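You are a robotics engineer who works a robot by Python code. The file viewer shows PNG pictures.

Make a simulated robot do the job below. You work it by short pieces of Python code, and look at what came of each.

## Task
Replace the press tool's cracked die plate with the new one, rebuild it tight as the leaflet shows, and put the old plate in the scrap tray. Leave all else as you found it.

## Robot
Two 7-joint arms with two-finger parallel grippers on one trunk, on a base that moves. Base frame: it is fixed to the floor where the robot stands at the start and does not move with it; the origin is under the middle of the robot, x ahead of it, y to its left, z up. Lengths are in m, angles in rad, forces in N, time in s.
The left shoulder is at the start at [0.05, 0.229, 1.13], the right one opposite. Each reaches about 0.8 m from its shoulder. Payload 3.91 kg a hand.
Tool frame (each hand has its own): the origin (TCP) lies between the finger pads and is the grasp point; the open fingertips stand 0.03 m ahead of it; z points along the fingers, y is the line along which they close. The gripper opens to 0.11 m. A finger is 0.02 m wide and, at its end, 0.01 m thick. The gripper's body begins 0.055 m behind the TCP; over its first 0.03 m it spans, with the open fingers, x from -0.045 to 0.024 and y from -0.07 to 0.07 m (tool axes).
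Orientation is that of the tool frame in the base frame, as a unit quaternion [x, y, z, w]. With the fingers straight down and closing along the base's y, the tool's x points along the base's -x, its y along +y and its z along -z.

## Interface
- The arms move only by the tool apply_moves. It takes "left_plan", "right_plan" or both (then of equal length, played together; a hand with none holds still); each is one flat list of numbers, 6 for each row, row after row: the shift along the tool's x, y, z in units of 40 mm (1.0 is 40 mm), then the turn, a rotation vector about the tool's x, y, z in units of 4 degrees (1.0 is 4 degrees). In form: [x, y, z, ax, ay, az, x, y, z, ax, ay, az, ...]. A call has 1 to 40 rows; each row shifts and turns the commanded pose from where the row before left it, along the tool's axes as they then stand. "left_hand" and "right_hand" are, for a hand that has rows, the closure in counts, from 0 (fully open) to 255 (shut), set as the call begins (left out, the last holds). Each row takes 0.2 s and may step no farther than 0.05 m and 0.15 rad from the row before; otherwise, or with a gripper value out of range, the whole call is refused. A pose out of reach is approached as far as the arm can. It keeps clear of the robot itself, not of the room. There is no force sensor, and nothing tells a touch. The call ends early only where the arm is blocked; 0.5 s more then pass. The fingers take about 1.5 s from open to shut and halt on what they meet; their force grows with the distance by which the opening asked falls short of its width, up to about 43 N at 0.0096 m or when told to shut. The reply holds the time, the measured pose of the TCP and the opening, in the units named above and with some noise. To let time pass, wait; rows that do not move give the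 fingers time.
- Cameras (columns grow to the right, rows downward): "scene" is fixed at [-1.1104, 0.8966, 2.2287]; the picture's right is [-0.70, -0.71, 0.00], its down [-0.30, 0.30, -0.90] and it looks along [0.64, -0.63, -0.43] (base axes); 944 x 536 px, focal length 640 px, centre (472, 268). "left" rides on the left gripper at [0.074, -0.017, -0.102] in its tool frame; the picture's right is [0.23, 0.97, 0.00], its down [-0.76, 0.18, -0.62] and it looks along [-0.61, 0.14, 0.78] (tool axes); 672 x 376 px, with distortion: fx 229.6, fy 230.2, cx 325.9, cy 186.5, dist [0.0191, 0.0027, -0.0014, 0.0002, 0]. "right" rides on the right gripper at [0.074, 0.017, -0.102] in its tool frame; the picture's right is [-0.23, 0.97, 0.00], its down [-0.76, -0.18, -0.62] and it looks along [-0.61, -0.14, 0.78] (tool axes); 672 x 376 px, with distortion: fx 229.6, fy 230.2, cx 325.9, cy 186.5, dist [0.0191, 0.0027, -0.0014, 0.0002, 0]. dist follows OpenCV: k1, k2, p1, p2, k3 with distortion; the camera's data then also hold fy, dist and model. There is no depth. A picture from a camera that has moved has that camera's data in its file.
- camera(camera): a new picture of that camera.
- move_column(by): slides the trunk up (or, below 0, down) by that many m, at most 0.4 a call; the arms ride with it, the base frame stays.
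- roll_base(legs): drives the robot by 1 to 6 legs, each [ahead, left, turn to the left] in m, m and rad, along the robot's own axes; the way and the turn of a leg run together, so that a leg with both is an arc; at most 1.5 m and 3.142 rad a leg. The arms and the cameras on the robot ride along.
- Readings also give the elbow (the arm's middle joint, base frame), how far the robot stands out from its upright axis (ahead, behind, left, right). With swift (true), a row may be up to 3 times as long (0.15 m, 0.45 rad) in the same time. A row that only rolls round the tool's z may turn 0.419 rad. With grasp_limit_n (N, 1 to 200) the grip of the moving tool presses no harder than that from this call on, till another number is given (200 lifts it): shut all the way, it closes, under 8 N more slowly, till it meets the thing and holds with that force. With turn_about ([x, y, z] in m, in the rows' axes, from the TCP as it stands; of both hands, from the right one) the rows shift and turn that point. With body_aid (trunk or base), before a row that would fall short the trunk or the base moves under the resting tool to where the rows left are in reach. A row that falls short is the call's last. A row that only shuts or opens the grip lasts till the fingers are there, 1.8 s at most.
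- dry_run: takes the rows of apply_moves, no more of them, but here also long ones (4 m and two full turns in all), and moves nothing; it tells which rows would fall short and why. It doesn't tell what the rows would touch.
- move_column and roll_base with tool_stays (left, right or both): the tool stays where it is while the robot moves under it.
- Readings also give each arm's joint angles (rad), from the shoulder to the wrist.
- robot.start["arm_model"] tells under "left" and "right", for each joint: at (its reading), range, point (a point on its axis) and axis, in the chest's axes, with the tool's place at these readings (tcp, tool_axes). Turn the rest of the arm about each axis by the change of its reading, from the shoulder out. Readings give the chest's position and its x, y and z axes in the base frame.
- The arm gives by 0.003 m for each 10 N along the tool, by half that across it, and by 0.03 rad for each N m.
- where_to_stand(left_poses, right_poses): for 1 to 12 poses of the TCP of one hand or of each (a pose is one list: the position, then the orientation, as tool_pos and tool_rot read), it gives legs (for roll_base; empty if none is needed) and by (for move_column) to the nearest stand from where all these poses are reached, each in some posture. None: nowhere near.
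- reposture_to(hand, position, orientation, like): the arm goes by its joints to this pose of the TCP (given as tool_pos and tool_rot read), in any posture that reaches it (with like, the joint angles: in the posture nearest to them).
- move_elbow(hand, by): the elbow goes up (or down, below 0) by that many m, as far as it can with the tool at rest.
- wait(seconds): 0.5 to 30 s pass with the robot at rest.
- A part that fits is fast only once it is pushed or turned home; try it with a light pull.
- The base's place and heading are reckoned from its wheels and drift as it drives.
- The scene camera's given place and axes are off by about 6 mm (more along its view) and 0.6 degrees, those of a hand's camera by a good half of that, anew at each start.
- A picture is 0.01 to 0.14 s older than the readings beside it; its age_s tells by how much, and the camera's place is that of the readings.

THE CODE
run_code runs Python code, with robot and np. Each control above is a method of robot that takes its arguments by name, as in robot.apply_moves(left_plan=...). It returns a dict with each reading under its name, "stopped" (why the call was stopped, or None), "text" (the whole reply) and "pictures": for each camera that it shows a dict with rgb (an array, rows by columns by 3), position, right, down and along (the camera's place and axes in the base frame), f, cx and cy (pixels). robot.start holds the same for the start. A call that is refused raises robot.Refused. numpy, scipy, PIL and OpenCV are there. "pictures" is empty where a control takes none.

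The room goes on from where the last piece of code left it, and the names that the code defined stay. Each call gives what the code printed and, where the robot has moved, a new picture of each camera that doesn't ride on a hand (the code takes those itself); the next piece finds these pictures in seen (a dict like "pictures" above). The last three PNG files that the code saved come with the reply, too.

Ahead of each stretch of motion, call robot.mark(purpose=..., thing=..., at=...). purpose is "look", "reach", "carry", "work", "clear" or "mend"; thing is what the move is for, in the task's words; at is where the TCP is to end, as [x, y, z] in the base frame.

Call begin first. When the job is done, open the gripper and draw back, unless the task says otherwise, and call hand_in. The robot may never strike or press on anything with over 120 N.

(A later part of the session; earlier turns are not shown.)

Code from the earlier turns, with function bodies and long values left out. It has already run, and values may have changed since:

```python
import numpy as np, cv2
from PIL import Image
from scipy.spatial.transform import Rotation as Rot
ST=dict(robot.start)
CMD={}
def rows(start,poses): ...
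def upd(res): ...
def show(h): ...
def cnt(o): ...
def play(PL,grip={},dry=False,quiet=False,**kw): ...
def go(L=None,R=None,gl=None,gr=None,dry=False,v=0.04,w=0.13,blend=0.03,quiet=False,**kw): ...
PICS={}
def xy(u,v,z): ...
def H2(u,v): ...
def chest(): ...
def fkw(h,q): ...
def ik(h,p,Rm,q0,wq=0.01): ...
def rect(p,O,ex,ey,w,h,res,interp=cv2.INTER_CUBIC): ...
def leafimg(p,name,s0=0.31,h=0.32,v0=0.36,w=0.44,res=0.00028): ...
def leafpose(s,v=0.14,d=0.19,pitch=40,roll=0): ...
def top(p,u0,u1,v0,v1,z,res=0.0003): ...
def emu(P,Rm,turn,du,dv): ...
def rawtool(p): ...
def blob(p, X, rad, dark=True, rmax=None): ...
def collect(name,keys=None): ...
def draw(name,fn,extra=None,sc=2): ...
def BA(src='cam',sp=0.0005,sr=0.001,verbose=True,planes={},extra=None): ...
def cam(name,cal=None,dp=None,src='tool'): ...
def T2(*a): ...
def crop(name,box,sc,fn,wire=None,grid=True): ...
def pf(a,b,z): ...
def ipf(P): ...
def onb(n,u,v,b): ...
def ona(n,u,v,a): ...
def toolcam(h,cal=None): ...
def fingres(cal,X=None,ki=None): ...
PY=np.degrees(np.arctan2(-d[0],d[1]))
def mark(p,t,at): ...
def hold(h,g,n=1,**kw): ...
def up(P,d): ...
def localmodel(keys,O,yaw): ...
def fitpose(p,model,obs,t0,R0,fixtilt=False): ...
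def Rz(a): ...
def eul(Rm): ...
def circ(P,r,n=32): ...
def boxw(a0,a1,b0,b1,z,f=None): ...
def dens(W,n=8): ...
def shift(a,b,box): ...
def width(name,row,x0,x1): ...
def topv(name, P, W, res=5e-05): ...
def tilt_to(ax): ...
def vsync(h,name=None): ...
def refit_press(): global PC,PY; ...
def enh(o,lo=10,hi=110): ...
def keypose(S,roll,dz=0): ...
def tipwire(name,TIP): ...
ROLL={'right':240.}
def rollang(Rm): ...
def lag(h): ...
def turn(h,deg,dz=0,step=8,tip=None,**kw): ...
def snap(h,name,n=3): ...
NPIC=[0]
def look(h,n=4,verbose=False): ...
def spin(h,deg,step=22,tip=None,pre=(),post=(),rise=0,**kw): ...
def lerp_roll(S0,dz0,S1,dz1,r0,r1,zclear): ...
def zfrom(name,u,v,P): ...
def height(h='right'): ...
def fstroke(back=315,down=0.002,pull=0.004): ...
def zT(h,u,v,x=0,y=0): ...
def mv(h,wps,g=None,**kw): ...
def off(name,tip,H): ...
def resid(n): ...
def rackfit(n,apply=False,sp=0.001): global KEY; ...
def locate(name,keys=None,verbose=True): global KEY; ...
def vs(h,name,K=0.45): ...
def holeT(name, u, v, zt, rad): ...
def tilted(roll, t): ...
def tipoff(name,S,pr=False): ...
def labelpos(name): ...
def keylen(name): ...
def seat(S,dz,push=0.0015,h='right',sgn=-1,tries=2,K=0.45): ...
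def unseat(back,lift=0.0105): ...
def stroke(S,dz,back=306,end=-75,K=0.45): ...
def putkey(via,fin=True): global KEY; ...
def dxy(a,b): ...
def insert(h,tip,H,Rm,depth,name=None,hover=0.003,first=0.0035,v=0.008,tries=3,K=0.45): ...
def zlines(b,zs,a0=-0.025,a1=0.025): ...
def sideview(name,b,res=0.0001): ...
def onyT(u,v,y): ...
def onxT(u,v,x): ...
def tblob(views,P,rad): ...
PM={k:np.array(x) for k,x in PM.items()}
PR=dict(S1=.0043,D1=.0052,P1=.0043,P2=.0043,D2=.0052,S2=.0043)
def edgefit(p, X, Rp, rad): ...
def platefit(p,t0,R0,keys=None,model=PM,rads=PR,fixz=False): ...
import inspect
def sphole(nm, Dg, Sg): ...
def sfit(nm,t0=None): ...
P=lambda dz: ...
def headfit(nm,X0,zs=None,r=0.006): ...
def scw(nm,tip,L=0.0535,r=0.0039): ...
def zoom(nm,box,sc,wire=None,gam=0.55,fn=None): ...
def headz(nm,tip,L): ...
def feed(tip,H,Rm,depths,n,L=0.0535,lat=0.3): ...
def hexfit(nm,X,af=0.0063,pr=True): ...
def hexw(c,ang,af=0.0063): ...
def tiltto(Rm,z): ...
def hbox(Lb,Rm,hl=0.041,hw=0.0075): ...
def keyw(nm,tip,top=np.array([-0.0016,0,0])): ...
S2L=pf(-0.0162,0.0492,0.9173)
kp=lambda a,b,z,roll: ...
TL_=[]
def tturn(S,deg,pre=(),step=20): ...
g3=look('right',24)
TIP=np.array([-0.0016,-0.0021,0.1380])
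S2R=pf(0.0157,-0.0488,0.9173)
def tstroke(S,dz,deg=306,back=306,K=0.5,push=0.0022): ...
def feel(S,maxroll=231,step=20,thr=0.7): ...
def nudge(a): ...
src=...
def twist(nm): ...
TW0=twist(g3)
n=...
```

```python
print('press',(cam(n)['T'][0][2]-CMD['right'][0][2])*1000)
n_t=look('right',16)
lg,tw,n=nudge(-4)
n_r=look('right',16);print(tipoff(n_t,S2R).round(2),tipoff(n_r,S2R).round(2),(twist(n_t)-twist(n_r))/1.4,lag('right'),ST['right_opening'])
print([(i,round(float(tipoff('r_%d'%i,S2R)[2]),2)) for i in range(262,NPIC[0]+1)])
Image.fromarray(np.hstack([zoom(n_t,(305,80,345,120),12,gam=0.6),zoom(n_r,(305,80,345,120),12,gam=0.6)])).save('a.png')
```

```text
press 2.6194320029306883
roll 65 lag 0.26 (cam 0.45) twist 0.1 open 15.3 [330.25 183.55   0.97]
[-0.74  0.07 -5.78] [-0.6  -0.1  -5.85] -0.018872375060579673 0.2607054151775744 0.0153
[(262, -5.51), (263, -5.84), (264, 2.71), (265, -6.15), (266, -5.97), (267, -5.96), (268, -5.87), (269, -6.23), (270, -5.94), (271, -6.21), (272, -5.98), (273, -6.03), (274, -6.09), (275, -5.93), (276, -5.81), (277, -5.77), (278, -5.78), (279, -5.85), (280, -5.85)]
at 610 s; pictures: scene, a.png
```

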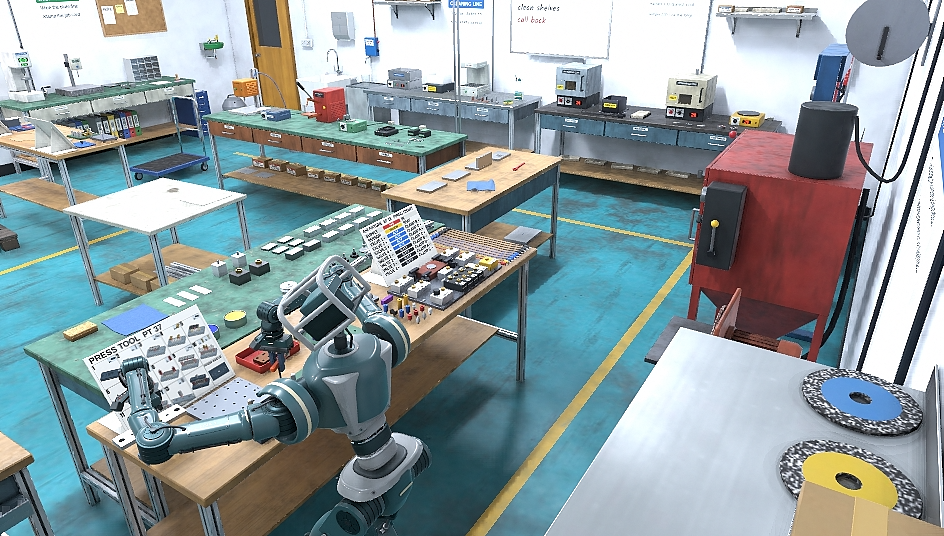

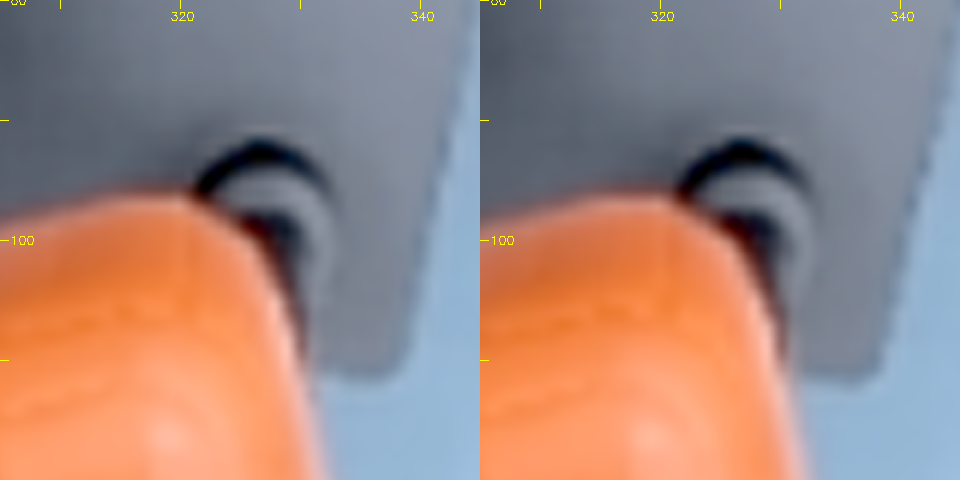

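```python
p=cam(n_r)
for k in ('D1','D2','P1','P2'):
    Y,rr,e=edgefit(p,pf(*PM[k][:2],0.9098),np.eye(3),PR[k]);print(k,(ipf(Y)*1000).round(2),round(rr*2000,1),round(e,2))
def rollof(Rt): return -((np.degrees(np.arctan2(Rt[1,1],Rt[0,1]))-90-PY+180)%360-180)
for nm in PICS:
    if nm[0]!='r': continue
    try: T,Rt=cam(nm)['T']
    except Exception: continue
    num=int(nm.split('_')[-1]) if '_' in nm else -1
    q=ipf(T+Rt@np.array([-0.002,0.0003,0.139]))
    if (num<32 or 83<num<132) and abs(q[0])<0.03 and abs(q[1])<0.07 and T[2]>1.03: print(nm,(q*1000).round(1),'roll %.1f'%rollof(Rt),end=' | ' if num%2 else '\n')
```

```text
code104:10: RuntimeWarning: invalid value encountered in divide
  g=np.linalg.norm(np.gradient(cv2.GaussianBlur(I,(5,1),1.2),axis=1),axis=2)*np.exp(-((rs-rad)/(rad*(0.5 if it==0 else 0.2)))**2);r=rs[g.argmax(1)];w=g.max(1);w=np.minimum(w/np.median(w),1)
Traceback (most recent call last):
  File "code161", line 3, in <module>
    Y,rr,e=edgefit(p,pf(*PM[k][:2],0.9098),np.eye(3),PR[k]);print(k,(ipf(Y)*1000).round(2),round(rr*2000,1),round(e,2))
           ~~~~~~~^^^^^^^^^^^^^^^^^^^^^^^^^^^^^^^^^^^^^^^^^
  File "code104", line 11, in edgefit
    s=least_squares(lambda x:w*(x[0]*np.cos(t)+x[1]*np.sin(t)+x[2]-r)/0.0001,[0,0,rad],loss='cauchy',x_scale=0.001);X=X+Rp[:,0]*s.x[0]+Rp[:,1]*s.x[1]
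ValueError: Residuals are not finite in the initial point.
at 610 s; pictures: none, as the robot has not moved
```

```python
for k in ('D2','P1','P2'):
    try: Y,rr,e=edgefit(p,pf(*PM[k][:2],0.9098),np.eye(3),PR[k]);print(k,(ipf(Y)*1000).round(2),round(rr*2000,1),round(e,2))
    except Exception: pass
def rollof(Rt): return -((np.degrees(np.arctan2(Rt[1,1],Rt[0,1]))-90-PY+180)%360-180)
for nm in PICS:
    if nm[0]!='r': continue
    try: T,Rt=cam(nm)['T']
    except Exception: continue
    num=int(nm.split('_')[-1]) if '_' in nm else -1
    q=ipf(T+Rt@np.array([-0.002,0.0003,0.139]))
    if (num<32 or 83<num<132) and abs(q[0])<0.03 and abs(q[1])<0.07 and T[2]>1.03: print(nm,(q*1000).round(1),'roll %.1f'%rollof(Rt))
```

```text
D2 [-15.46 -48.08 909.8 ] 9.6 0.1
P1 [-13.37  19.14 909.8 ] 8.9 0.1
P2 [ 15.17 -18.11 909.8 ] 9.0 0.06
r8 [  0.2 -53.3 983.1] roll -119.8
r8b [ -1.5 -52.8 982.6] roll -119.9
r9 [ -0.8 -53.3 974.3] roll -119.9
r10 [ -1.4 -53.4 969.5] roll -120.3
r11 [ -1.5 -53.6 969.6] roll -147.8
r12_0 [ -1.3 -54.2 969.9] roll -170.0
r12_1 [ -1.  -54.1 970.2] roll 168.0
r13 [  0.1 -52.3 970.7] roll 0.0
r14 [ -1.7 -52.5 971. ] roll -75.4
r_1 [ -1.8 -55.  979.4] roll -129.3
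r_2 [ -1.7 -53.2 971.4] roll -128.7
r_3 [ -1.5 -52.5 972.4] roll -74.7
r_4 [ -0.6 -52.4 980.7] roll -128.9
r_5 [ -1.5 -53.8 972.3] roll -128.8
r_6 [ -1.7 -52.5 973.1] roll -74.9
r_7 [ -1.3 -53.  982.9] roll -128.9
r_8 [ -1.8 -53.4 973.1] roll -129.0
r_9 [ -1.7 -52.6 973.7] roll -74.8
r_10 [ -3.   53.8 979.1] roll -119.9
r_11 [ -3.   53.8 979.1] roll -119.9
r_12 [ -0.3  53.8 974.7] roll -119.9
r_13 [ -0.5  53.8 974.6] roll -119.9
r_14 [ -2.   54.4 970.1] roll -130.0
r_15 [ -1.9  55.6 971.3] roll -75.3
r_16 [ -0.7  55.3 979. ] roll -129.2
r_17 [ -1.7  54.3 971.6] roll -129.0
r_18 [ -1.9  55.3 972.3] roll -74.5
r_19 [ -1.7  55.  980.2] roll -128.5
r_20 [ -1.5  54.2 972.5] roll -129.2
r_21 [ -1.8  55.3 973.5] roll -75.1
r_22 [ -0.5  53.7 981.9] roll 170.8
r_23 [ -1.3  53.9 973.8] roll 171.1
r_24 [ -1.6  55.3 974.4] roll -75.0
r_29 [  2.5 -51.2 904.1] roll 0.1
Traceback (most recent call last):
  File "code162", line 9, in <module>
    num=int(nm.split('_')[-1]) if '_' in nm else -1
        ~~~^^^^^^^^^^^^^^^^^^^
ValueError: invalid literal for int() with base 10: '55b'
at 610 s; pictures: none, as the robot has not moved
```

```python
for num in range(84,132):
    nm='r_%d'%num
    if nm not in PICS: continue
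    T,Rt=cam(nm)['T'];q=ipf(T+Rt@np.array([-0.002,0.0003,0.139]))
    u,v,s=labelpos(nm)
    print(nm,(q*1000).round(1),'roll %.1f'%(rollof(Rt)%360),'label %.1f'%v)
```

```text
r_84 [ 15.6 -50.6 935.1] roll 239.8 label 182.6
r_85 [ 15.  -49.8 922.2] roll 239.8 label 182.6
r_86 [ 15.7 -48.8 912. ] roll 239.8 label 182.6
r_87 [ 15.1 -48.4 912.6] roll 285.0 label 182.8
r_88 [ 15.9 -49.5 922.9] roll 231.2 label 182.6
r_89 [ 15.3 -49.3 911.8] roll 231.1 label 182.6
r_90 [ 14.9 -48.5 912.4] roll 285.0 label 182.8
r_91 [ 16.6 -49.1 920.8] roll 231.0 label 182.6
r_92 [ 15.3 -49.2 913. ] roll 231.2 label 182.6
r_93 [ 15.1 -48.6 913.7] roll 285.3 label 182.6
r_94 [ 15.4 -49.4 921.6] roll 231.2 label 182.6
r_95 [ 15.6 -49.3 914.5] roll 231.0 label 182.6
r_96 [ 15.1 -48.7 914.4] roll 285.1 label 182.6
r_97 [ 16.2 -49.3 922.8] roll 231.2 label 182.6
r_98 [ 15.5 -49.2 915.1] roll 231.0 label 182.6
r_99 [ 15.2 -48.5 915.3] roll 285.2 label 182.6
r_100 [ 17.  -49.9 922.8] roll 231.2 label 182.6
r_101 [ 15.6 -49.4 916.1] roll 231.2 label 182.6
r_102 [ 15.3 -48.6 916.5] roll 285.6 label 182.6
r_103 [ 15.6 -49.  924.9] roll 231.2 label 182.6
r_104 [ 15.8 -49.5 917.1] roll 231.3 label 182.6
r_105 [ 14.8 -48.7 916.7] roll 285.6 label 182.6
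r_106 [-15.5  48.5 922.3] roll 240.3 label 182.6
r_107 [-15.5  48.5 922.3] roll 240.3 label 182.6
r_108 [-16.7  49.  910.7] roll 240.1 label 182.6
r_109 [-17.5  49.  912.2] roll 284.8 label 182.6
r_110 [-16.6  49.5 921.6] roll 231.2 label 178.1
r_111 [-17.3  49.4 919.3] roll 231.1 label 178.1
r_112 [-18.4  50.4 919.3] roll 211.1 label 178.1
r_113 [-19.   50.  916.4] roll 191.6 label 178.1
r_114 [-16.9  48.8 916.3] roll 171.1 label 178.1
r_115 [-16.9  48.8 916.3] roll 171.1 label 178.1
r_116 [-16.8  49.2 917.7] roll 285.3 label 178.1
r_117 [-16.1  48.2 925.9] roll 231.2 label 178.1
r_118 [-16.6  49.  917.8] roll 231.1 label 178.1
r_119 [-17.   49.3 918.7] roll 285.1 label 178.1
r_120 [-17.2  51.1 925.8] roll 230.9 label 178.1
r_121 [-16.5  49.  918.2] roll 231.0 label 178.1
r_122 [-17.1  49.  919.3] roll 284.8 label 177.8
r_123 [-15.2  49.4 927.4] roll 231.2 label 178.1
r_124 [-16.6  48.3 919.9] roll 230.9 label 178.1
r_125 [-17.1  49.  920.4] roll 284.8 label 178.1
r_126 [-17.3  48.6 929.3] roll 231.0 label 178.1
r_127 [-16.6  48.7 920.3] roll 231.0 label 178.1
r_128 [-17.3  49.2 921.8] roll 285.3 label 177.8
r_129 [-16.4  50.5 929.2] roll 110.9 label 177.8
r_130 [-16.3  49.7 922.4] roll 111.0 label 177.8
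r_131 [-17.5  48.8 921.7] roll 285.0 label 177.8
at 610 s; pictures: none, as the robot has not moved
```

```python
leafimg(PICS['leaf1'],'a.png',res=0.00032);leafimg(PICS['leaf2'],'b.png',s0=0.2,h=0.21,v0=0.36,w=0.44,res=0.0003)
```

```text
at 610 s; pictures: a.png, b.png
```

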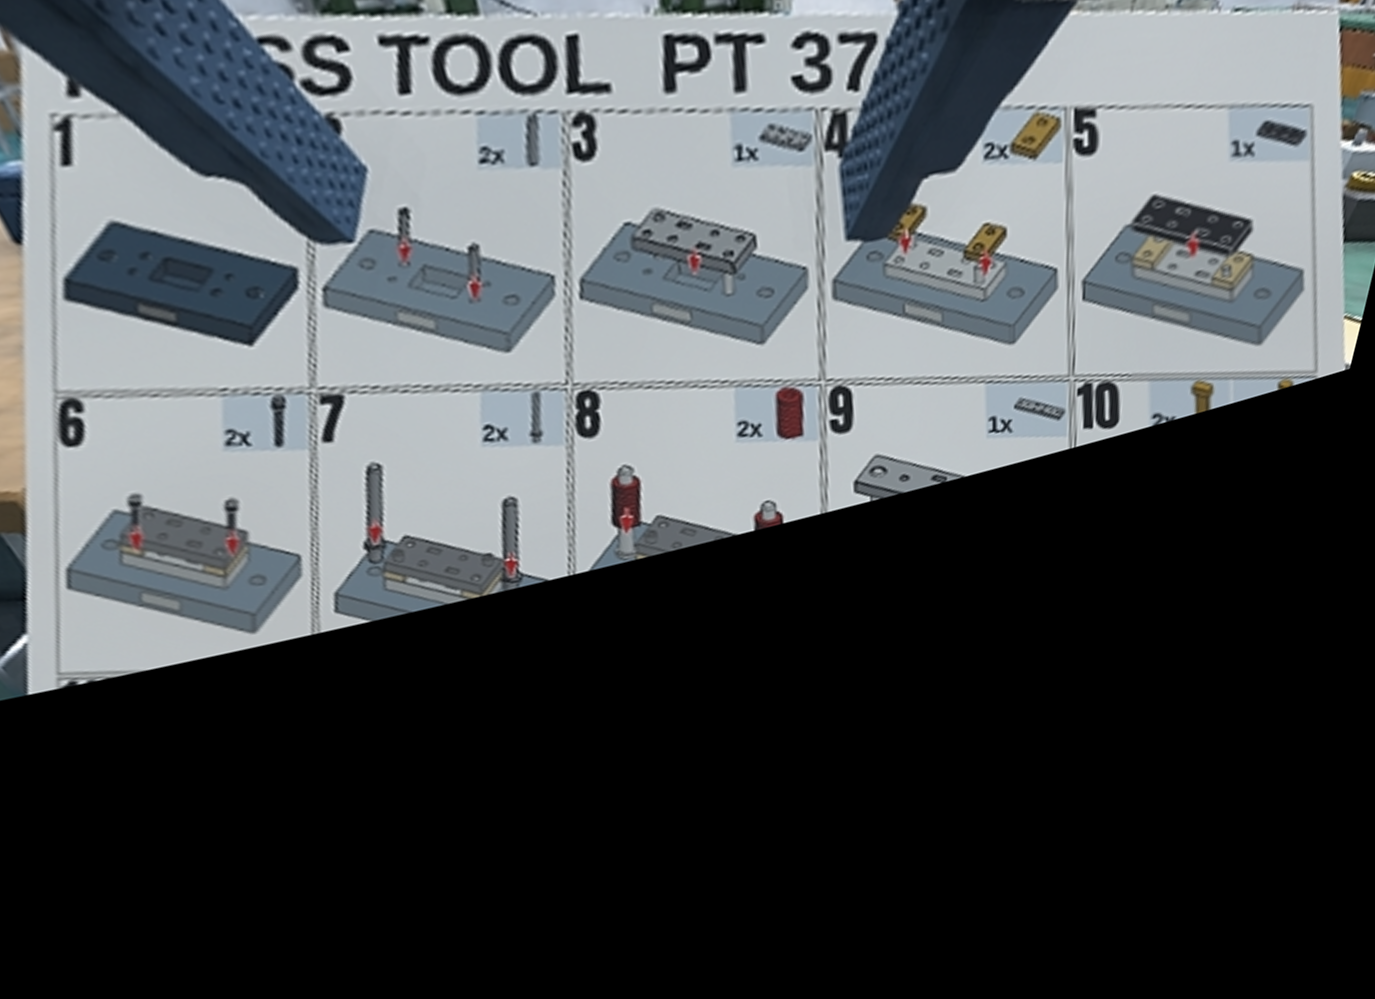

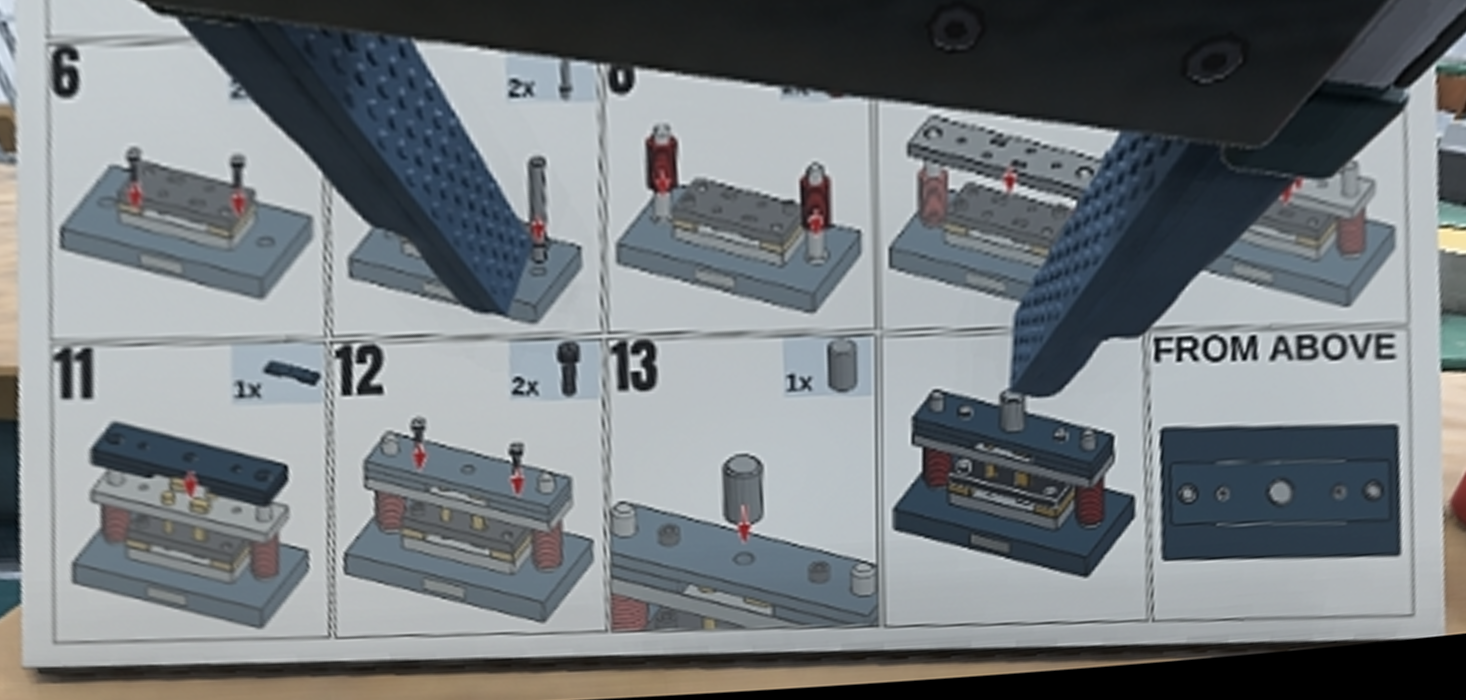

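```python
prev=-1.7
for i in range(12):
    if ROLL['right']>219: break
    lg,tw,n=nudge(16 if i else 14)
    if lg<-3.1 or ST['right_opening']>0.0162 or (i>0 and lg>prev+0.8): break
    prev=lg
print(tipoff(n,S2R).round(2))
Image.fromarray(np.hstack([crop(g3,(280,80,380,200),5,None),crop(n,(280,80,380,200),5,None)])).save('a.png')
```

```text
roll 79 lag -2.38 (cam -2.39) twist -2.3 open 17.1 [330.   182.8    0.95]
[-1.82  1.34 -5.79]
at 610 s; pictures: scene, a.png
```

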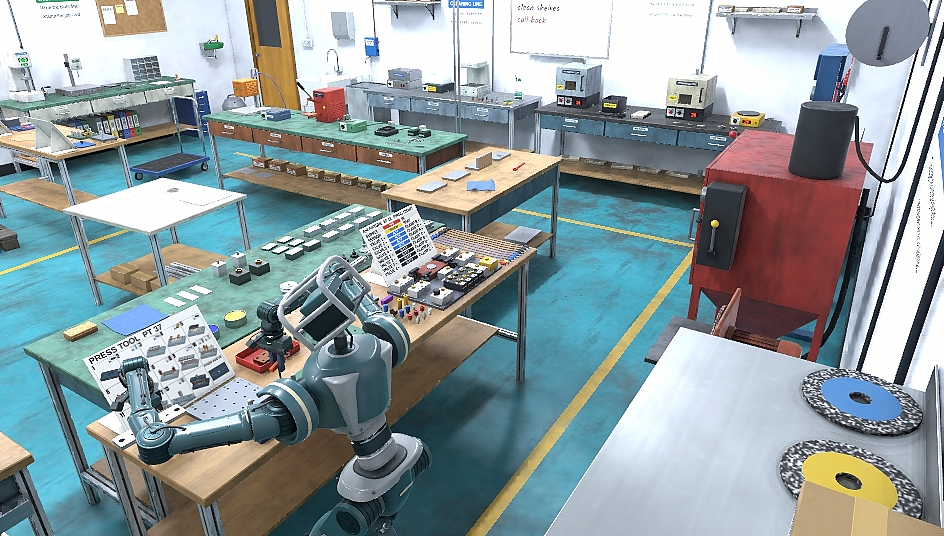

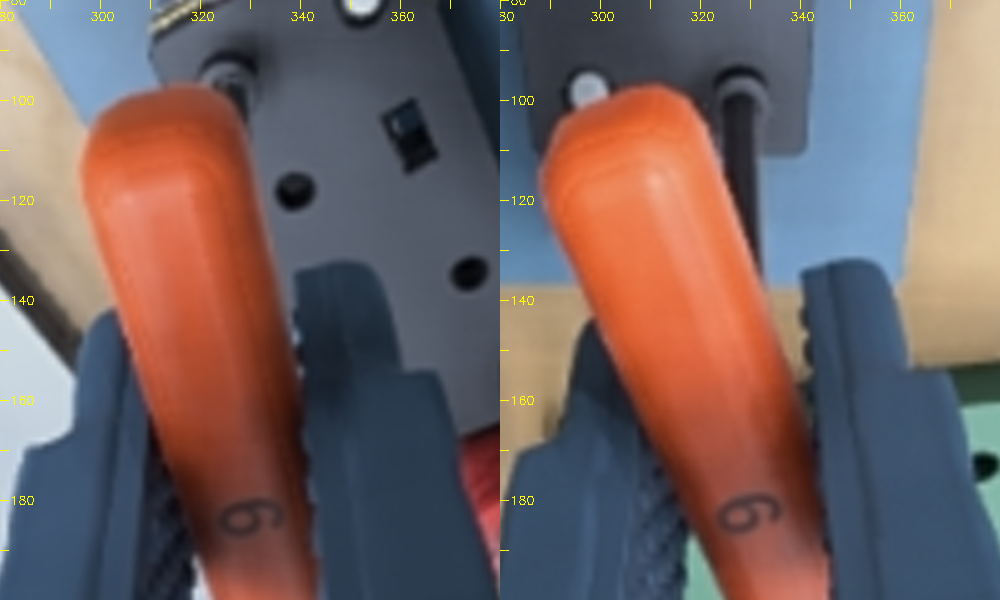

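```python
lg,tw,n=nudge(-13)
mark('carry','hex key',keypose(S2L,-75,0.0105)[0])
p0,Q=CMD['right'];r0=ROLL['right']
mv('right',[(up(p0,0.003),Q,0.003),(up(p0,0.013),Q,0.005)],blend=0,quiet=True)
n=look('right',8);print(labelpos(n),tipoff(n,S2R).round(2),ST['right_opening']);vs('right',n,0.5)
S2L=pf(-0.0163,0.0492,0.9173)
W=[keypose(pf(0.012,-0.036,0.933),r0-20),keypose(pf(-0.013,0.04,0.934),-62),keypose(S2L,-75,0.0115)+(0.01,)]
go(R=W,blend=0.01,quiet=True);ROLL['right']=-75
g4=look('right',24,verbose=True);tipoff(g4,S2L,True);print(labelpos(g4))
Image.fromarray(np.hstack([zoom(g3,(312,84,340,116),12,gam=0.6,wire=keyw(g3,TIP)),zoom(g4,(312,84,340,116),12,gam=0.6),zoom(g4,(312,84,340,116),12,gam=0.6,wire=keyw(g4,TIP)+[(hexw(up(S2L,0.0064),15.5),(255,0,0))])])).save('a.png')
```

```text
roll 66 lag -0.07 (cam 0.01) twist 0.4 open 15.1 [330.25 184.05   0.97]
(330.25, 184.05, 0.966977596282959) [-1.39  1.24 -6.07] 0.0151
r_284 rack/grey 0 20 dp [ 1.19 -0.18 -0.25] [-0.02  0.08  0.02] rack [0. 0.] rms 0.05 
r_284 tip off mm [ 0.68 -0.93 16.66]
(330.25, 183.8, 0.9477687478065491)
at 616 s; pictures: scene, a.png
```

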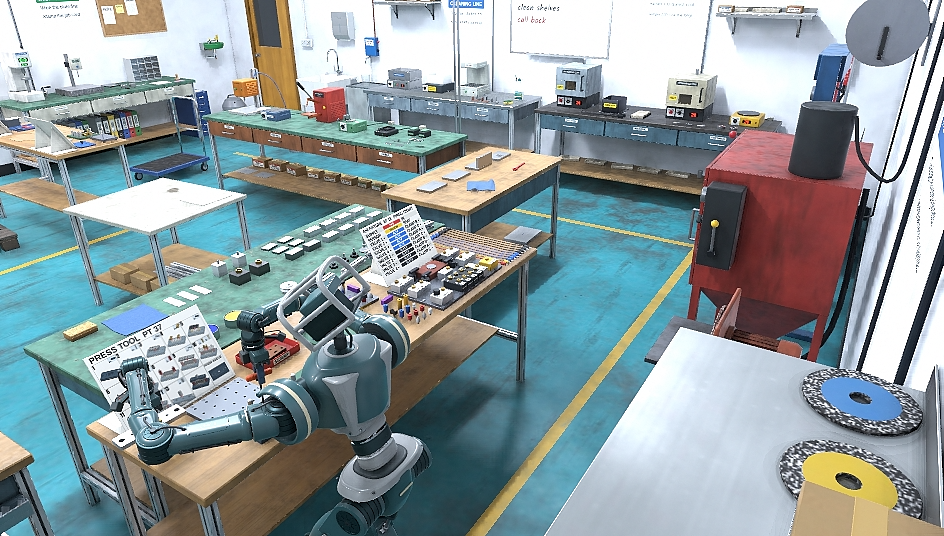

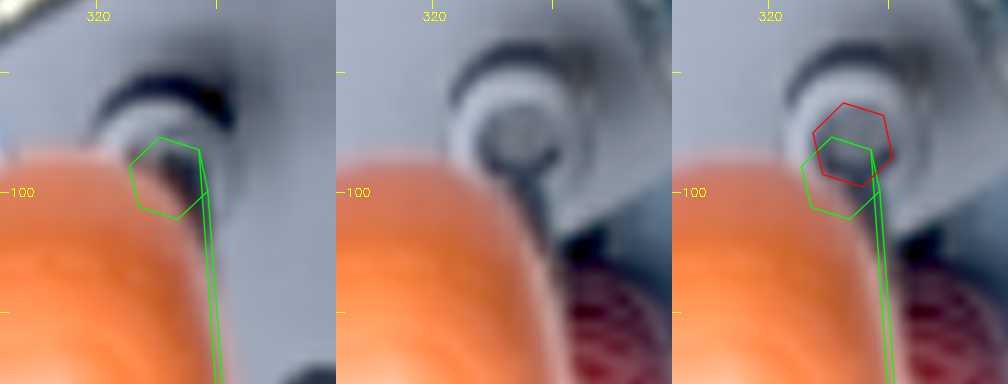

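```python
g4=look('right',40);p=cam(g4)
for k in ('D1','D2','P1','P2'):
    try: Y,rr,e=edgefit(p,pf(*PM[k][:2],0.9098),np.eye(3),PR[k]);print(k,(ipf(Y)*1000).round(2),round(rr*2000,1),round(e,2))
    except Exception: pass
crop(g4,(200,0,460,200),4,'b.png',wire=[circ(up(S2R,0.0005),0.006),circ(pf(0,0.086,0.984),0.006),circ(pf(0,-0.086,0.984),0.006)])
Image.fromarray(np.hstack([zoom(g4,(316,86,338,114),24,gam=0.8),zoom(g4,(316,86,338,114),24,gam=0.8,wire=keyw(g4,np.array([-0.0048,-0.0016,0.138])))])).save('a.png')
print(shift(g3,g4,(295,92,325,120)))
```

```text
D1 [ 15.67  49.2  909.8 ] 10.6 0.12
P1 [-13.53  19.58 909.8 ] 8.9 0.08
P2 [ 14.61 -18.23 909.8 ] 9.0 0.05
[ 1.86 -2.45]
at 616 s; pictures: b.png, a.png
```

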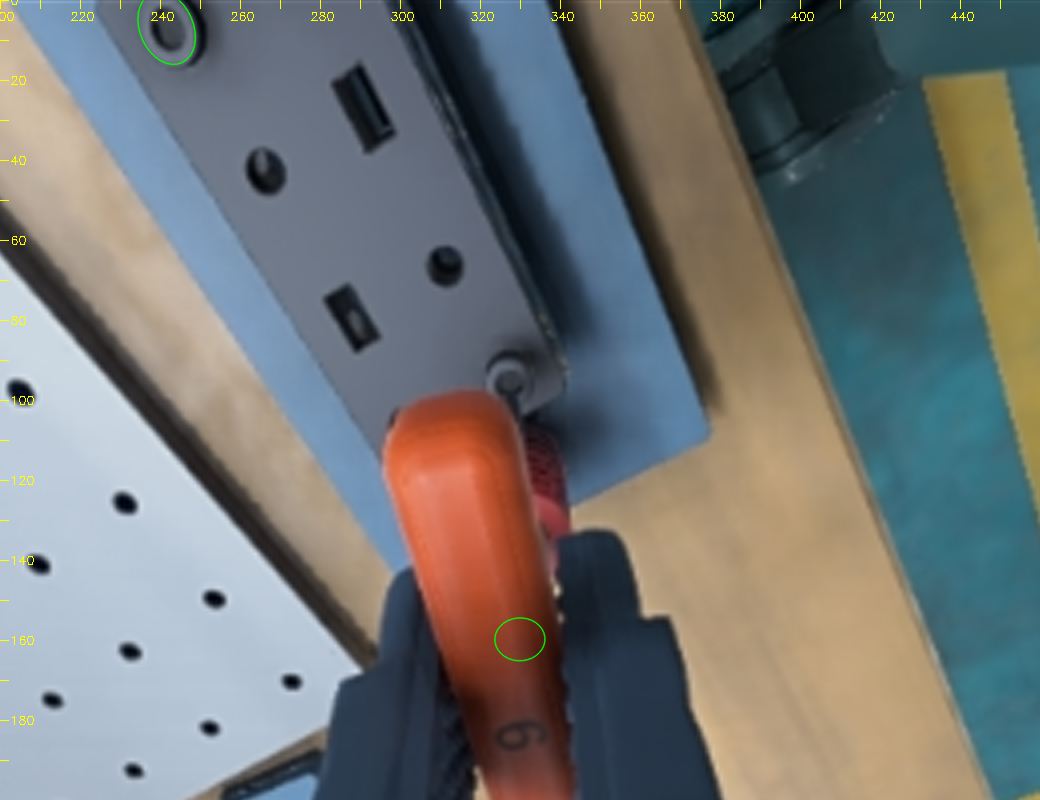

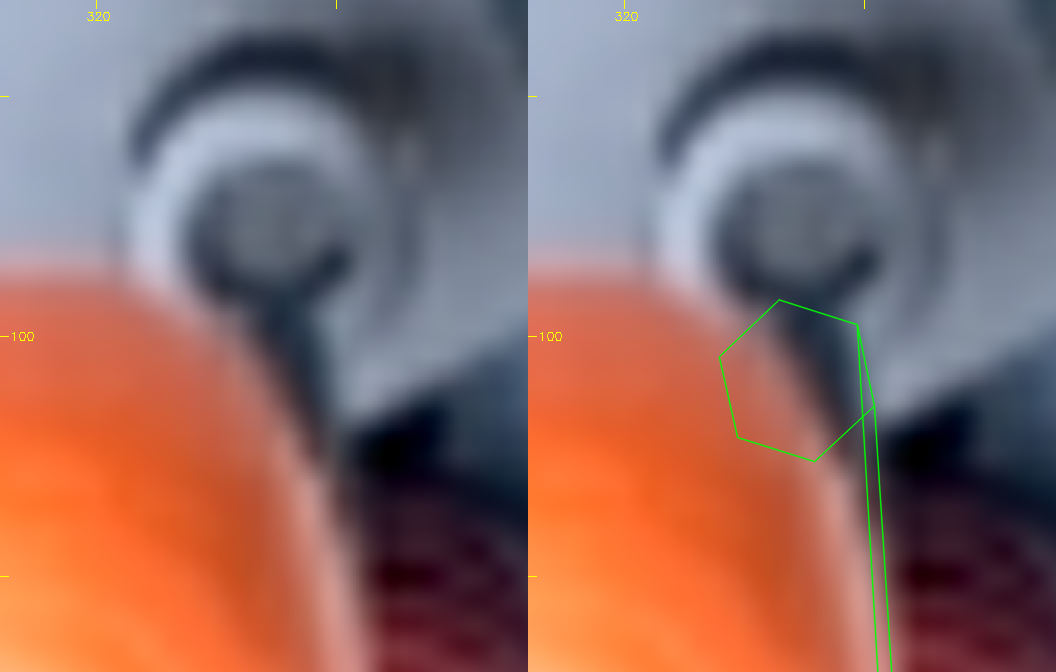

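```python
TIP=np.array([-0.0047,-0.0021,0.1380])
vs('right',g4,0.85)
mark('work','long screw',keypose(S2L,-75,-0.006)[0])
go(R=[keypose(S2L,-75,0.009)+(0.005,)],quiet=True)
g5=look('right',30);tipoff(g5,S2L,True)
Image.fromarray(np.hstack([zoom(g5,(316,86,338,114),24,gam=0.8),zoom(g5,(316,86,338,114),24,gam=0.8,wire=keyw(g5,TIP)+[(hexw(up(S2L,0.0064),15.5),(255,0,0))])])).save('a.png')
```

```text
r_286 tip off mm [ 0.55  0.51 10.37]
at 617 s; pictures: scene, a.png
```

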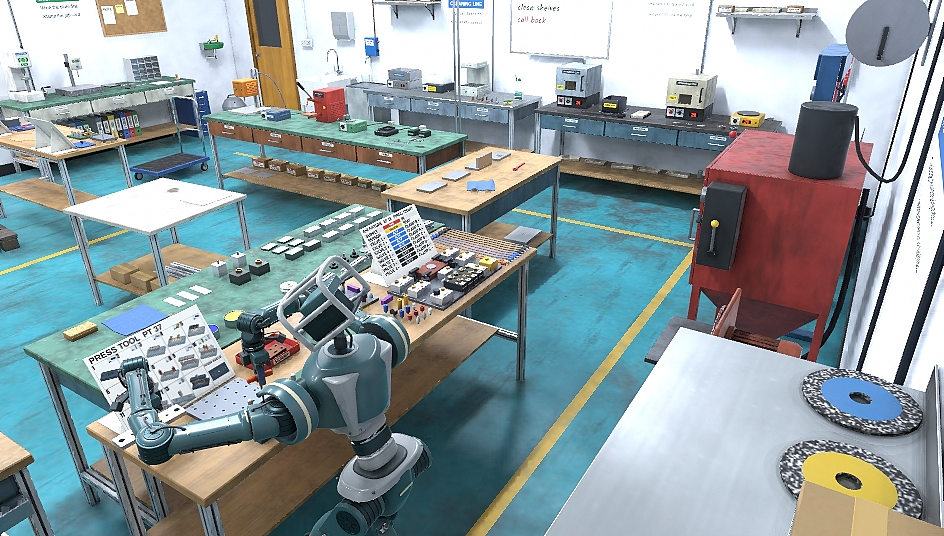

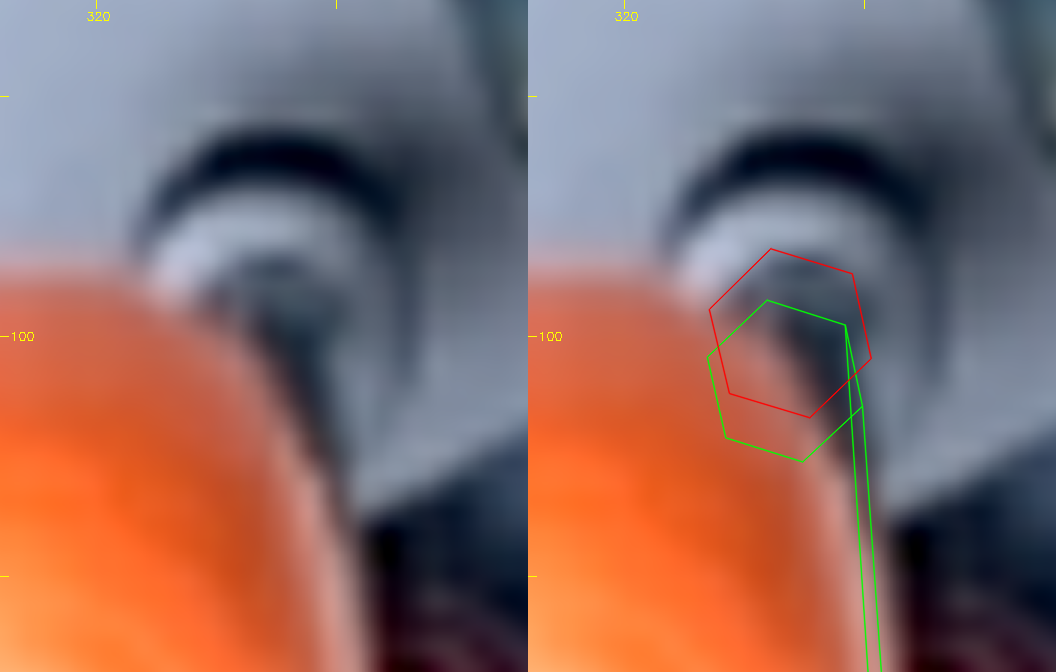

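```python
S2L=pf(-0.0166,0.0492,0.9173)
d=seat(S2L,0.0005,push=0.003,sgn=+1,tries=1,K=0.6);print(ROLL)
if d[2]<1.5:
    r=tturn(S2L,231-ROLL['right'])
    for dz in (-0.0012,-0.0022):
        if r and abs(r[1])<0.8 and r[0][2]<dz*1000+2: r=tstroke(S2L,dz)
else: zoom('r_%d'%NPIC[0],(316,86,338,114),24,gam=0.8,fn='a.png')
```

```text
hover [ 0.9  0.5 10.4] seated [-0.3 -0.   4.9] retry [ 1.2  0.3 -0.3] {'right': -55}
-> roll 231 [ 0.22  1.28 -0.53] press 1.9 lag 0.3 open 0.0155 label [330.25 184.05   0.97] 
hover [-0.9  2.  10.4] seated [-0.2 -0.2  4.1] retry [-0.2 -0.1  3.9] retry [-0.6  0.5  4. ] NOT SEATED
at 631 s; pictures: scene
```

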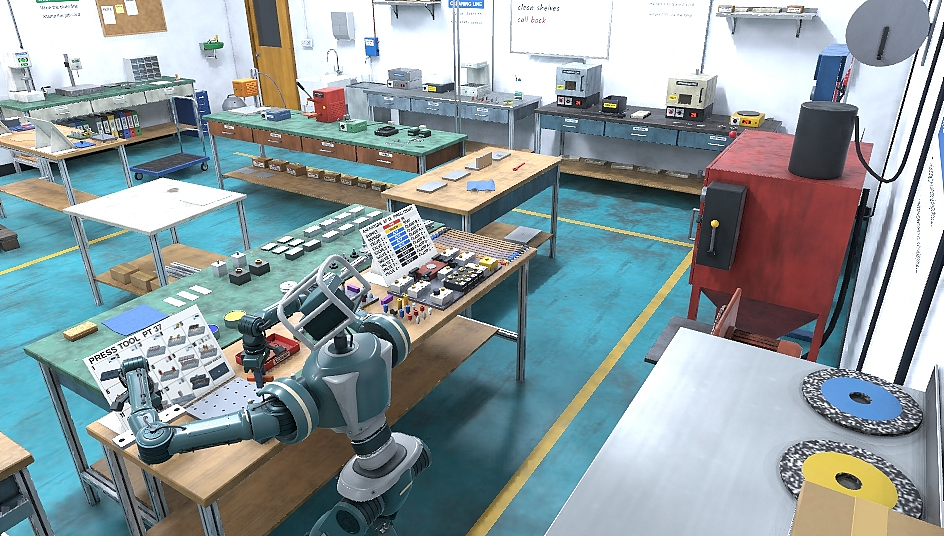

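```python
TIP=np.array([-0.0038,-0.0012,0.1380])
g6=look('right',30);tipoff(g6,S2L,True);print(labelpos(g6),ROLL,ST['right_opening'],(cam(g6)['T'][0][2]-CMD['right'][0][2])*1000)
gh='r_%d'%(NPIC[0]-4);tipoff(gh,S2L,True)
Image.fromarray(np.hstack([zoom(gh,(316,86,338,114),16,gam=0.8),zoom(g6,(316,86,338,114),16,gam=0.8),zoom(g6,(316,86,338,114),16,gam=0.8,wire=keyw(g6,TIP)+[(hexw(up(S2L,0.0054),15.5),(255,0,0))])])).save('a.png')
```

```text
r_295 tip off mm [-1.84  0.71  3.96]
(330.25, 183.8, 0.9558075666427612) {'right': -35} 0.0155 7.328887673743623
r_291 tip off mm [-2.02  1.36 10.44]
at 631 s; pictures: a.png
```

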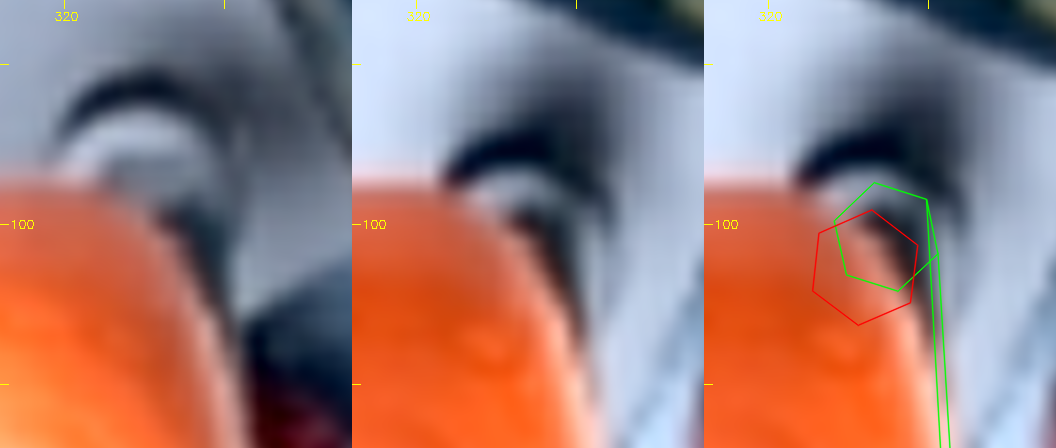

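```python
def wiggle(S,n,f=0.9,sgn=1,rise=0.005,amp=7):
    d=tipoff(n,S);p,Rm=CMD['right'];c=p+Rm@TIP-dxy(d[0],d[1])/1000*f
    o=[(up(c,z)-Rm@Rz(sgn*a)@TIP,Rm@Rz(sgn*a)) for a,z in ((0,rise),(-amp,rise),(0,rise*0.8),(amp,rise*0.6),(0,0.0008))]
    play({'right':o},quiet=True);n=look('right',8);d=tipoff(n,S,True);return d,n
d,g7=wiggle(S2L,g6,f=0.8,rise=0.0055)
zoom(g7,(316,86,338,114),16,gam=0.8,fn='a.png');print(labelpos(g7))
```

```text
r_296 tip off mm [ 0.39  0.17 -1.83]
(330.25, 183.8, 0.9481363296508789)
at 632 s; pictures: scene, a.png
```

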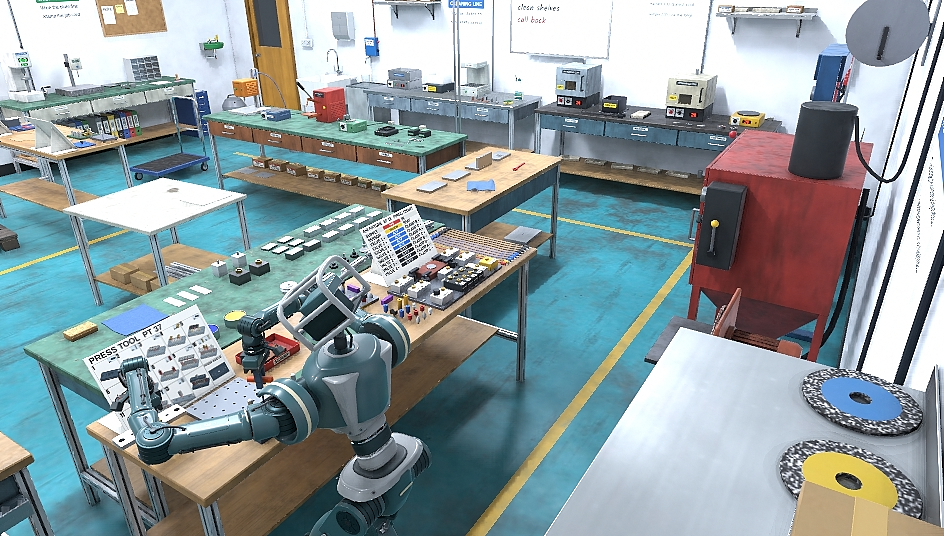

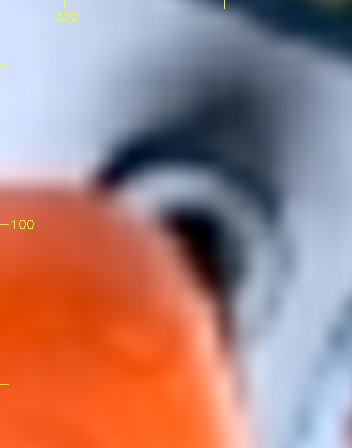

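```python
def seat2(S,dz,push=0.0022,K=0.55):
    n=look('right');d0=tipoff(n,S);vs('right',n,K)
    if d0[2]<dz*1000+4: print('KEY STILL IN',d0);return d0*0+99,n
    go(R=[keypose(S,ROLL['right'],dz+0.0075)+(0.005,),keypose(S,ROLL['right'],dz-push)+(0.004,)],blend=0,quiet=True)
    n=look('right');d=tipoff(n,S);print('hover',d0.round(1),'seated',d.round(1),end=' ')
    for i in range(2):
        if d[2]<dz*1000+2.2: break
        d,n=wiggle(S,n,f=0.8 if i==0 else 0.5,amp=7+8*i)
    return d,n
def roll_(S,deg,d=None,step=20,f=0.6):
    p,Rm=CMD['right'];n=int(np.ceil(abs(deg)/step))+1;wt=np.ones(n);wt[0]=wt[-1]=0.5;wt=wt/wt.sum()*deg;pl=[];sh=np.zeros(3)
    if d is not None and np.hypot(d[0],d[1])>0.9: sh=-dxy(d[0],d[1])/1000*f;pl+=[float(x) for x in Rm.T@sh/0.04]+[0,0,0]
    for a in wt: pl+=[0,0,0,0,0,float(a/4)]
    r=upd(robot.apply_moves(right_plan=pl,turn_about=[float(x) for x in TIP]))
    c=p+Rm@TIP+sh;Q=Rm@Rz(deg);CMD['right']=(c-Q@TIP,Q);ROLL['right']+=deg
    n=look('right');d=tipoff(n,S);lg=lag('right');pz=(cam(n)['T'][0][2]-CMD['right'][0][2])*1000
    print('-> roll %.0f'%ROLL['right'],d.round(2),'press %.1f'%pz,'lag %.1f'%lg,'open %.4f'%ST['right_opening'],'label',np.round(labelpos(n),2),r.get('stopped') or '');return d,lg,n
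def tstroke(S,dz,deg=306,back=306):
    if back: unseat(-back,lift=0.0115)
    d,n=seat2(S,dz)
    if d[2]>dz*1000+2.2: print('NOT SEATED');return None
    return roll_(S,min(deg,231-ROLL['right']),d)
r=roll_(S2L,231-ROLL['right'])
for dz in (-0.0022,-0.0032):
    if r and abs(r[1])<0.8: r=tstroke(S2L,dz)
```

```text
-> roll 231 [ 0.26 -0.07 -1.49] press 1.1 lag 0.2 open 0.0155 label [330.25 183.8    0.97] 
hover [-0.  -0.7  9.8] seated [ 0.3  0.  -1.9] -> roll 231 [ 0.37  0.22 -2.73] press 1.7 lag 0.0 open 0.0155 label [330.25 184.05   0.97] 
hover [ 0.6 -0.3  7.2] seated [ 0.3  0.1 -3. ] -> roll 231 [ 0.68 -0.03 -3.94] press 1.5 lag 0.0 open 0.0155 label [330.25 183.8    0.97]
at 654 s; pictures: scene
```

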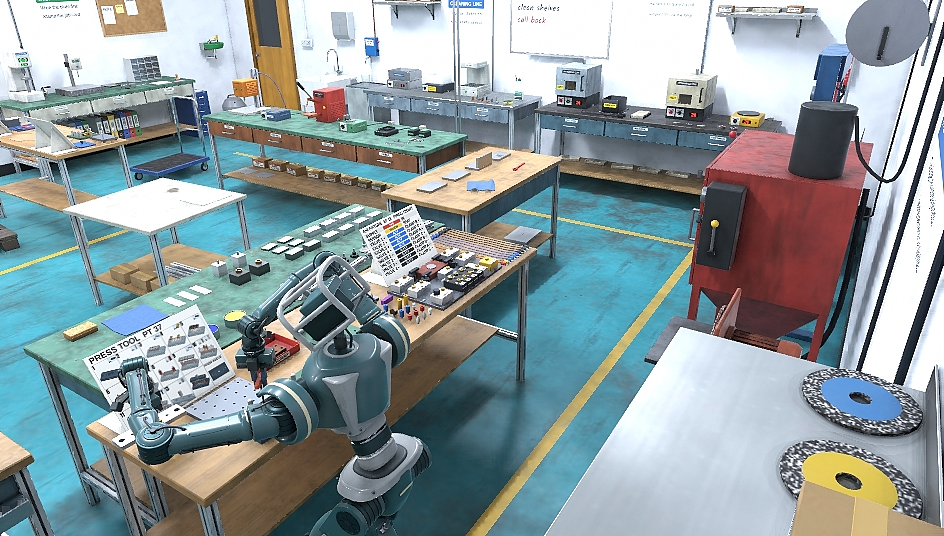

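```python
r=tstroke(S2L,-0.0042)
if r and abs(r[1])<0.8:
    full=r[0][2]>-5.35
    r=tstroke(S2L,-0.0052,deg=306 if full else 200)
```

```text
hover [-0.1  0.5  5.3] seated [ 0.4  0.  -4. ] -> roll 231 [ 0.82  0.09 -5.1 ] press 1.3 lag 0.0 open 0.0155 label [330.25 183.8    0.97] 
hover [ 2.  -0.3  4.2] seated [ 0.5 -0.2 -5. ] -> roll 231 [ 0.61  0.48 -6.13] press 1.3 lag -0.2 open 0.0155 label [330.25 183.8    0.97]
at 672 s; pictures: scene
```

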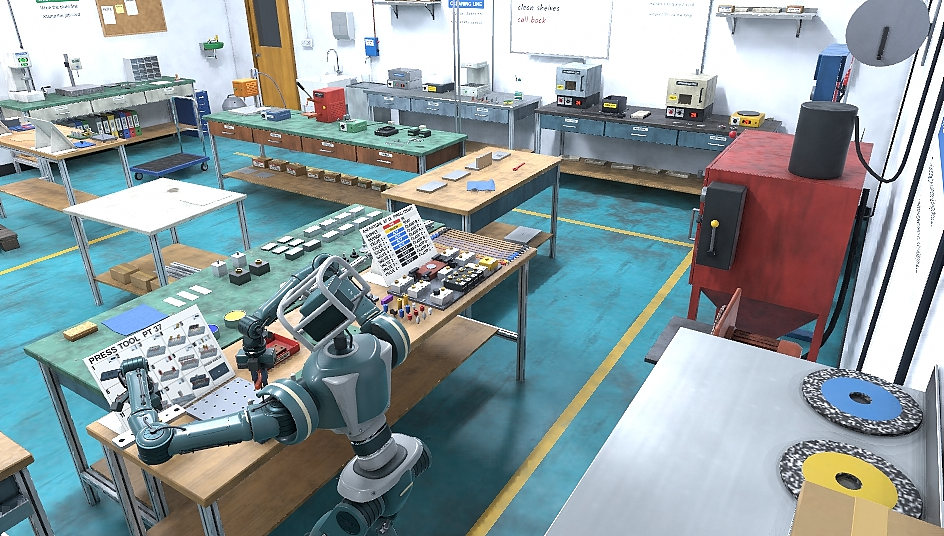

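```python
r=tstroke(S2L,-0.0061,deg=95,back=246)
def pullup(S,step=10,lim=-1.95,maxn=16):
    o0=ST['right_opening']
    for i in range(maxn):
        if ROLL['right']>238-step: print('out of travel');return False
        lg,tw,n=nudge(step)
        if lg<lim or ST['right_opening']>o0+0.0005: print(tipoff(n,S).round(2));return True
    return False
if r: ok=pullup(S2L)
```

```text
hover [-0.3  0.8  4.6] seated [ 0.3  0.3 -6. ] -> roll 80 [-0.28  0.32 -5.48] press 2.8 lag -1.0 open 0.0155 label [330.25 183.8    0.97] 
roll 90 lag -0.86 (cam -0.86) twist 1.7 open 15.5 [330.25 183.8    0.95]
roll 100 lag -1.44 (cam -1.39) twist 1.3 open 15.5 [330.25 183.8    0.97]
roll 110 lag -1.30 (cam -1.27) twist 1.6 open 15.5 [330.25 183.8    0.97]
roll 120 lag -2.15 (cam -2.14) twist 1.5 open 15.2 [330.25 184.05   0.95]
[-0.43  0.99 -5.76]
at 680 s; pictures: scene
```

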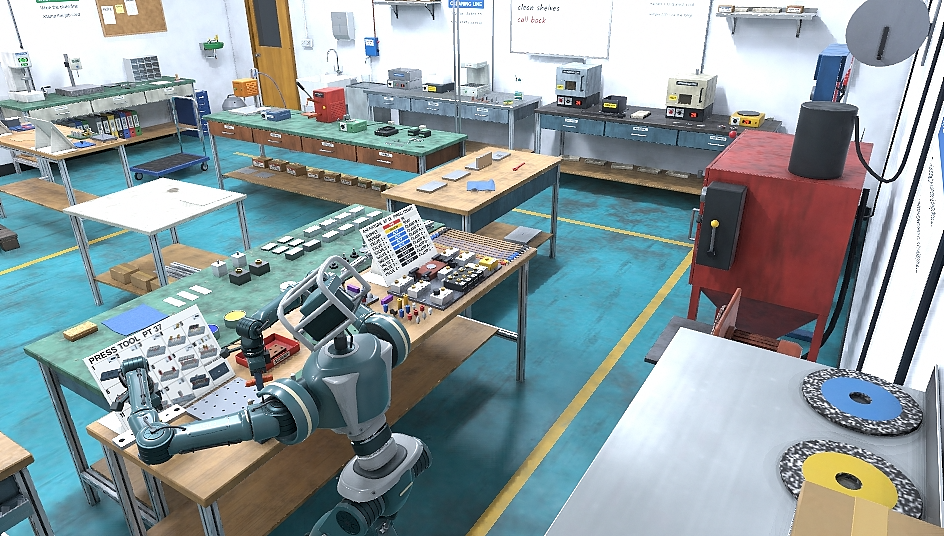

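```python
lg,tw,n=nudge(5)
def pullout(S,back,dzs):
    lg,tw,n=nudge(back)
    d=tipoff(n,S);p,Rm=CMD['right'];pz=cam(n)['T'][0][2]-p[2];c=up(p+Rm@TIP-dxy(d[0],d[1])/1000*0.8,pz)
    o=[(up(c,z)-Rm@Rz(a)@TIP,Rm@Rz(a)) for a,z in ((0,0),(-2,0.002),(1.5,0.004),(-1.5,0.006),(0,0.008))]
    play({'right':o},quiet=True);n=look('right');d=tipoff(n,S,True);print(labelpos(n));return d,n
print(tipoff(n,S2L).round(2))
```

```text
roll 125 lag -2.63 (cam -2.58) twist 0.6 open 15.8 [330.25 184.3    0.96]
[-0.91  0.79 -6.13]
at 681 s; pictures: scene
```

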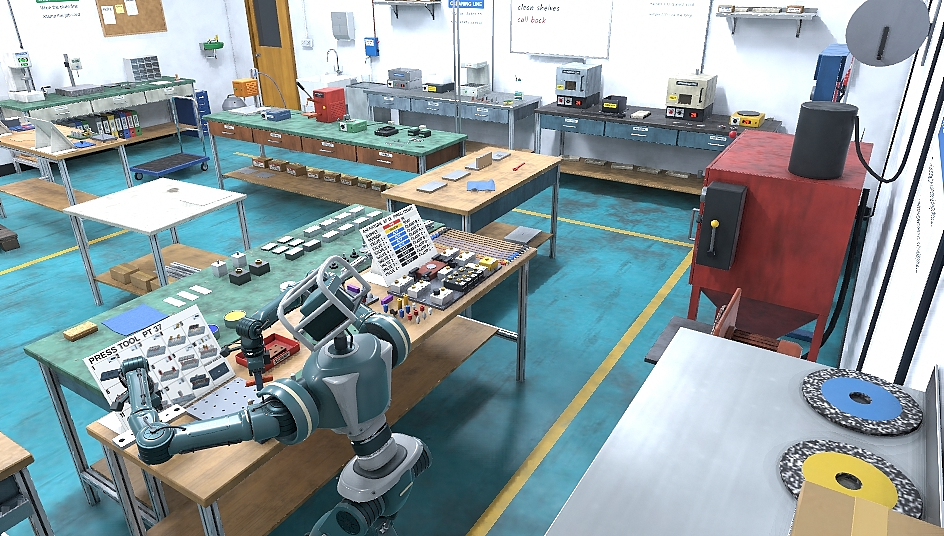

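```python
mark('clear','long screw',up(CMD['right'][0],0.012))
d,n=pullout(S2L,-10,None)
print((cam(n)['T'][0][2]-CMD['right'][0][2])*1000,lag('right'))
zoom(n,(310,80,346,120),14,gam=0.8,fn='a.png',wire=keyw(n,TIP));
```

```text
roll 115 lag 0.47 (cam 0.66) twist 1.7 open 15.6 [330.5  184.55   0.96]
r_319 tip off mm [-0.28  0.69 -5.26]
(330.5, 184.55, 0.9606923460960388)
-7.94898892395679 -0.9969996908899851
at 683 s; pictures: scene, a.png
```

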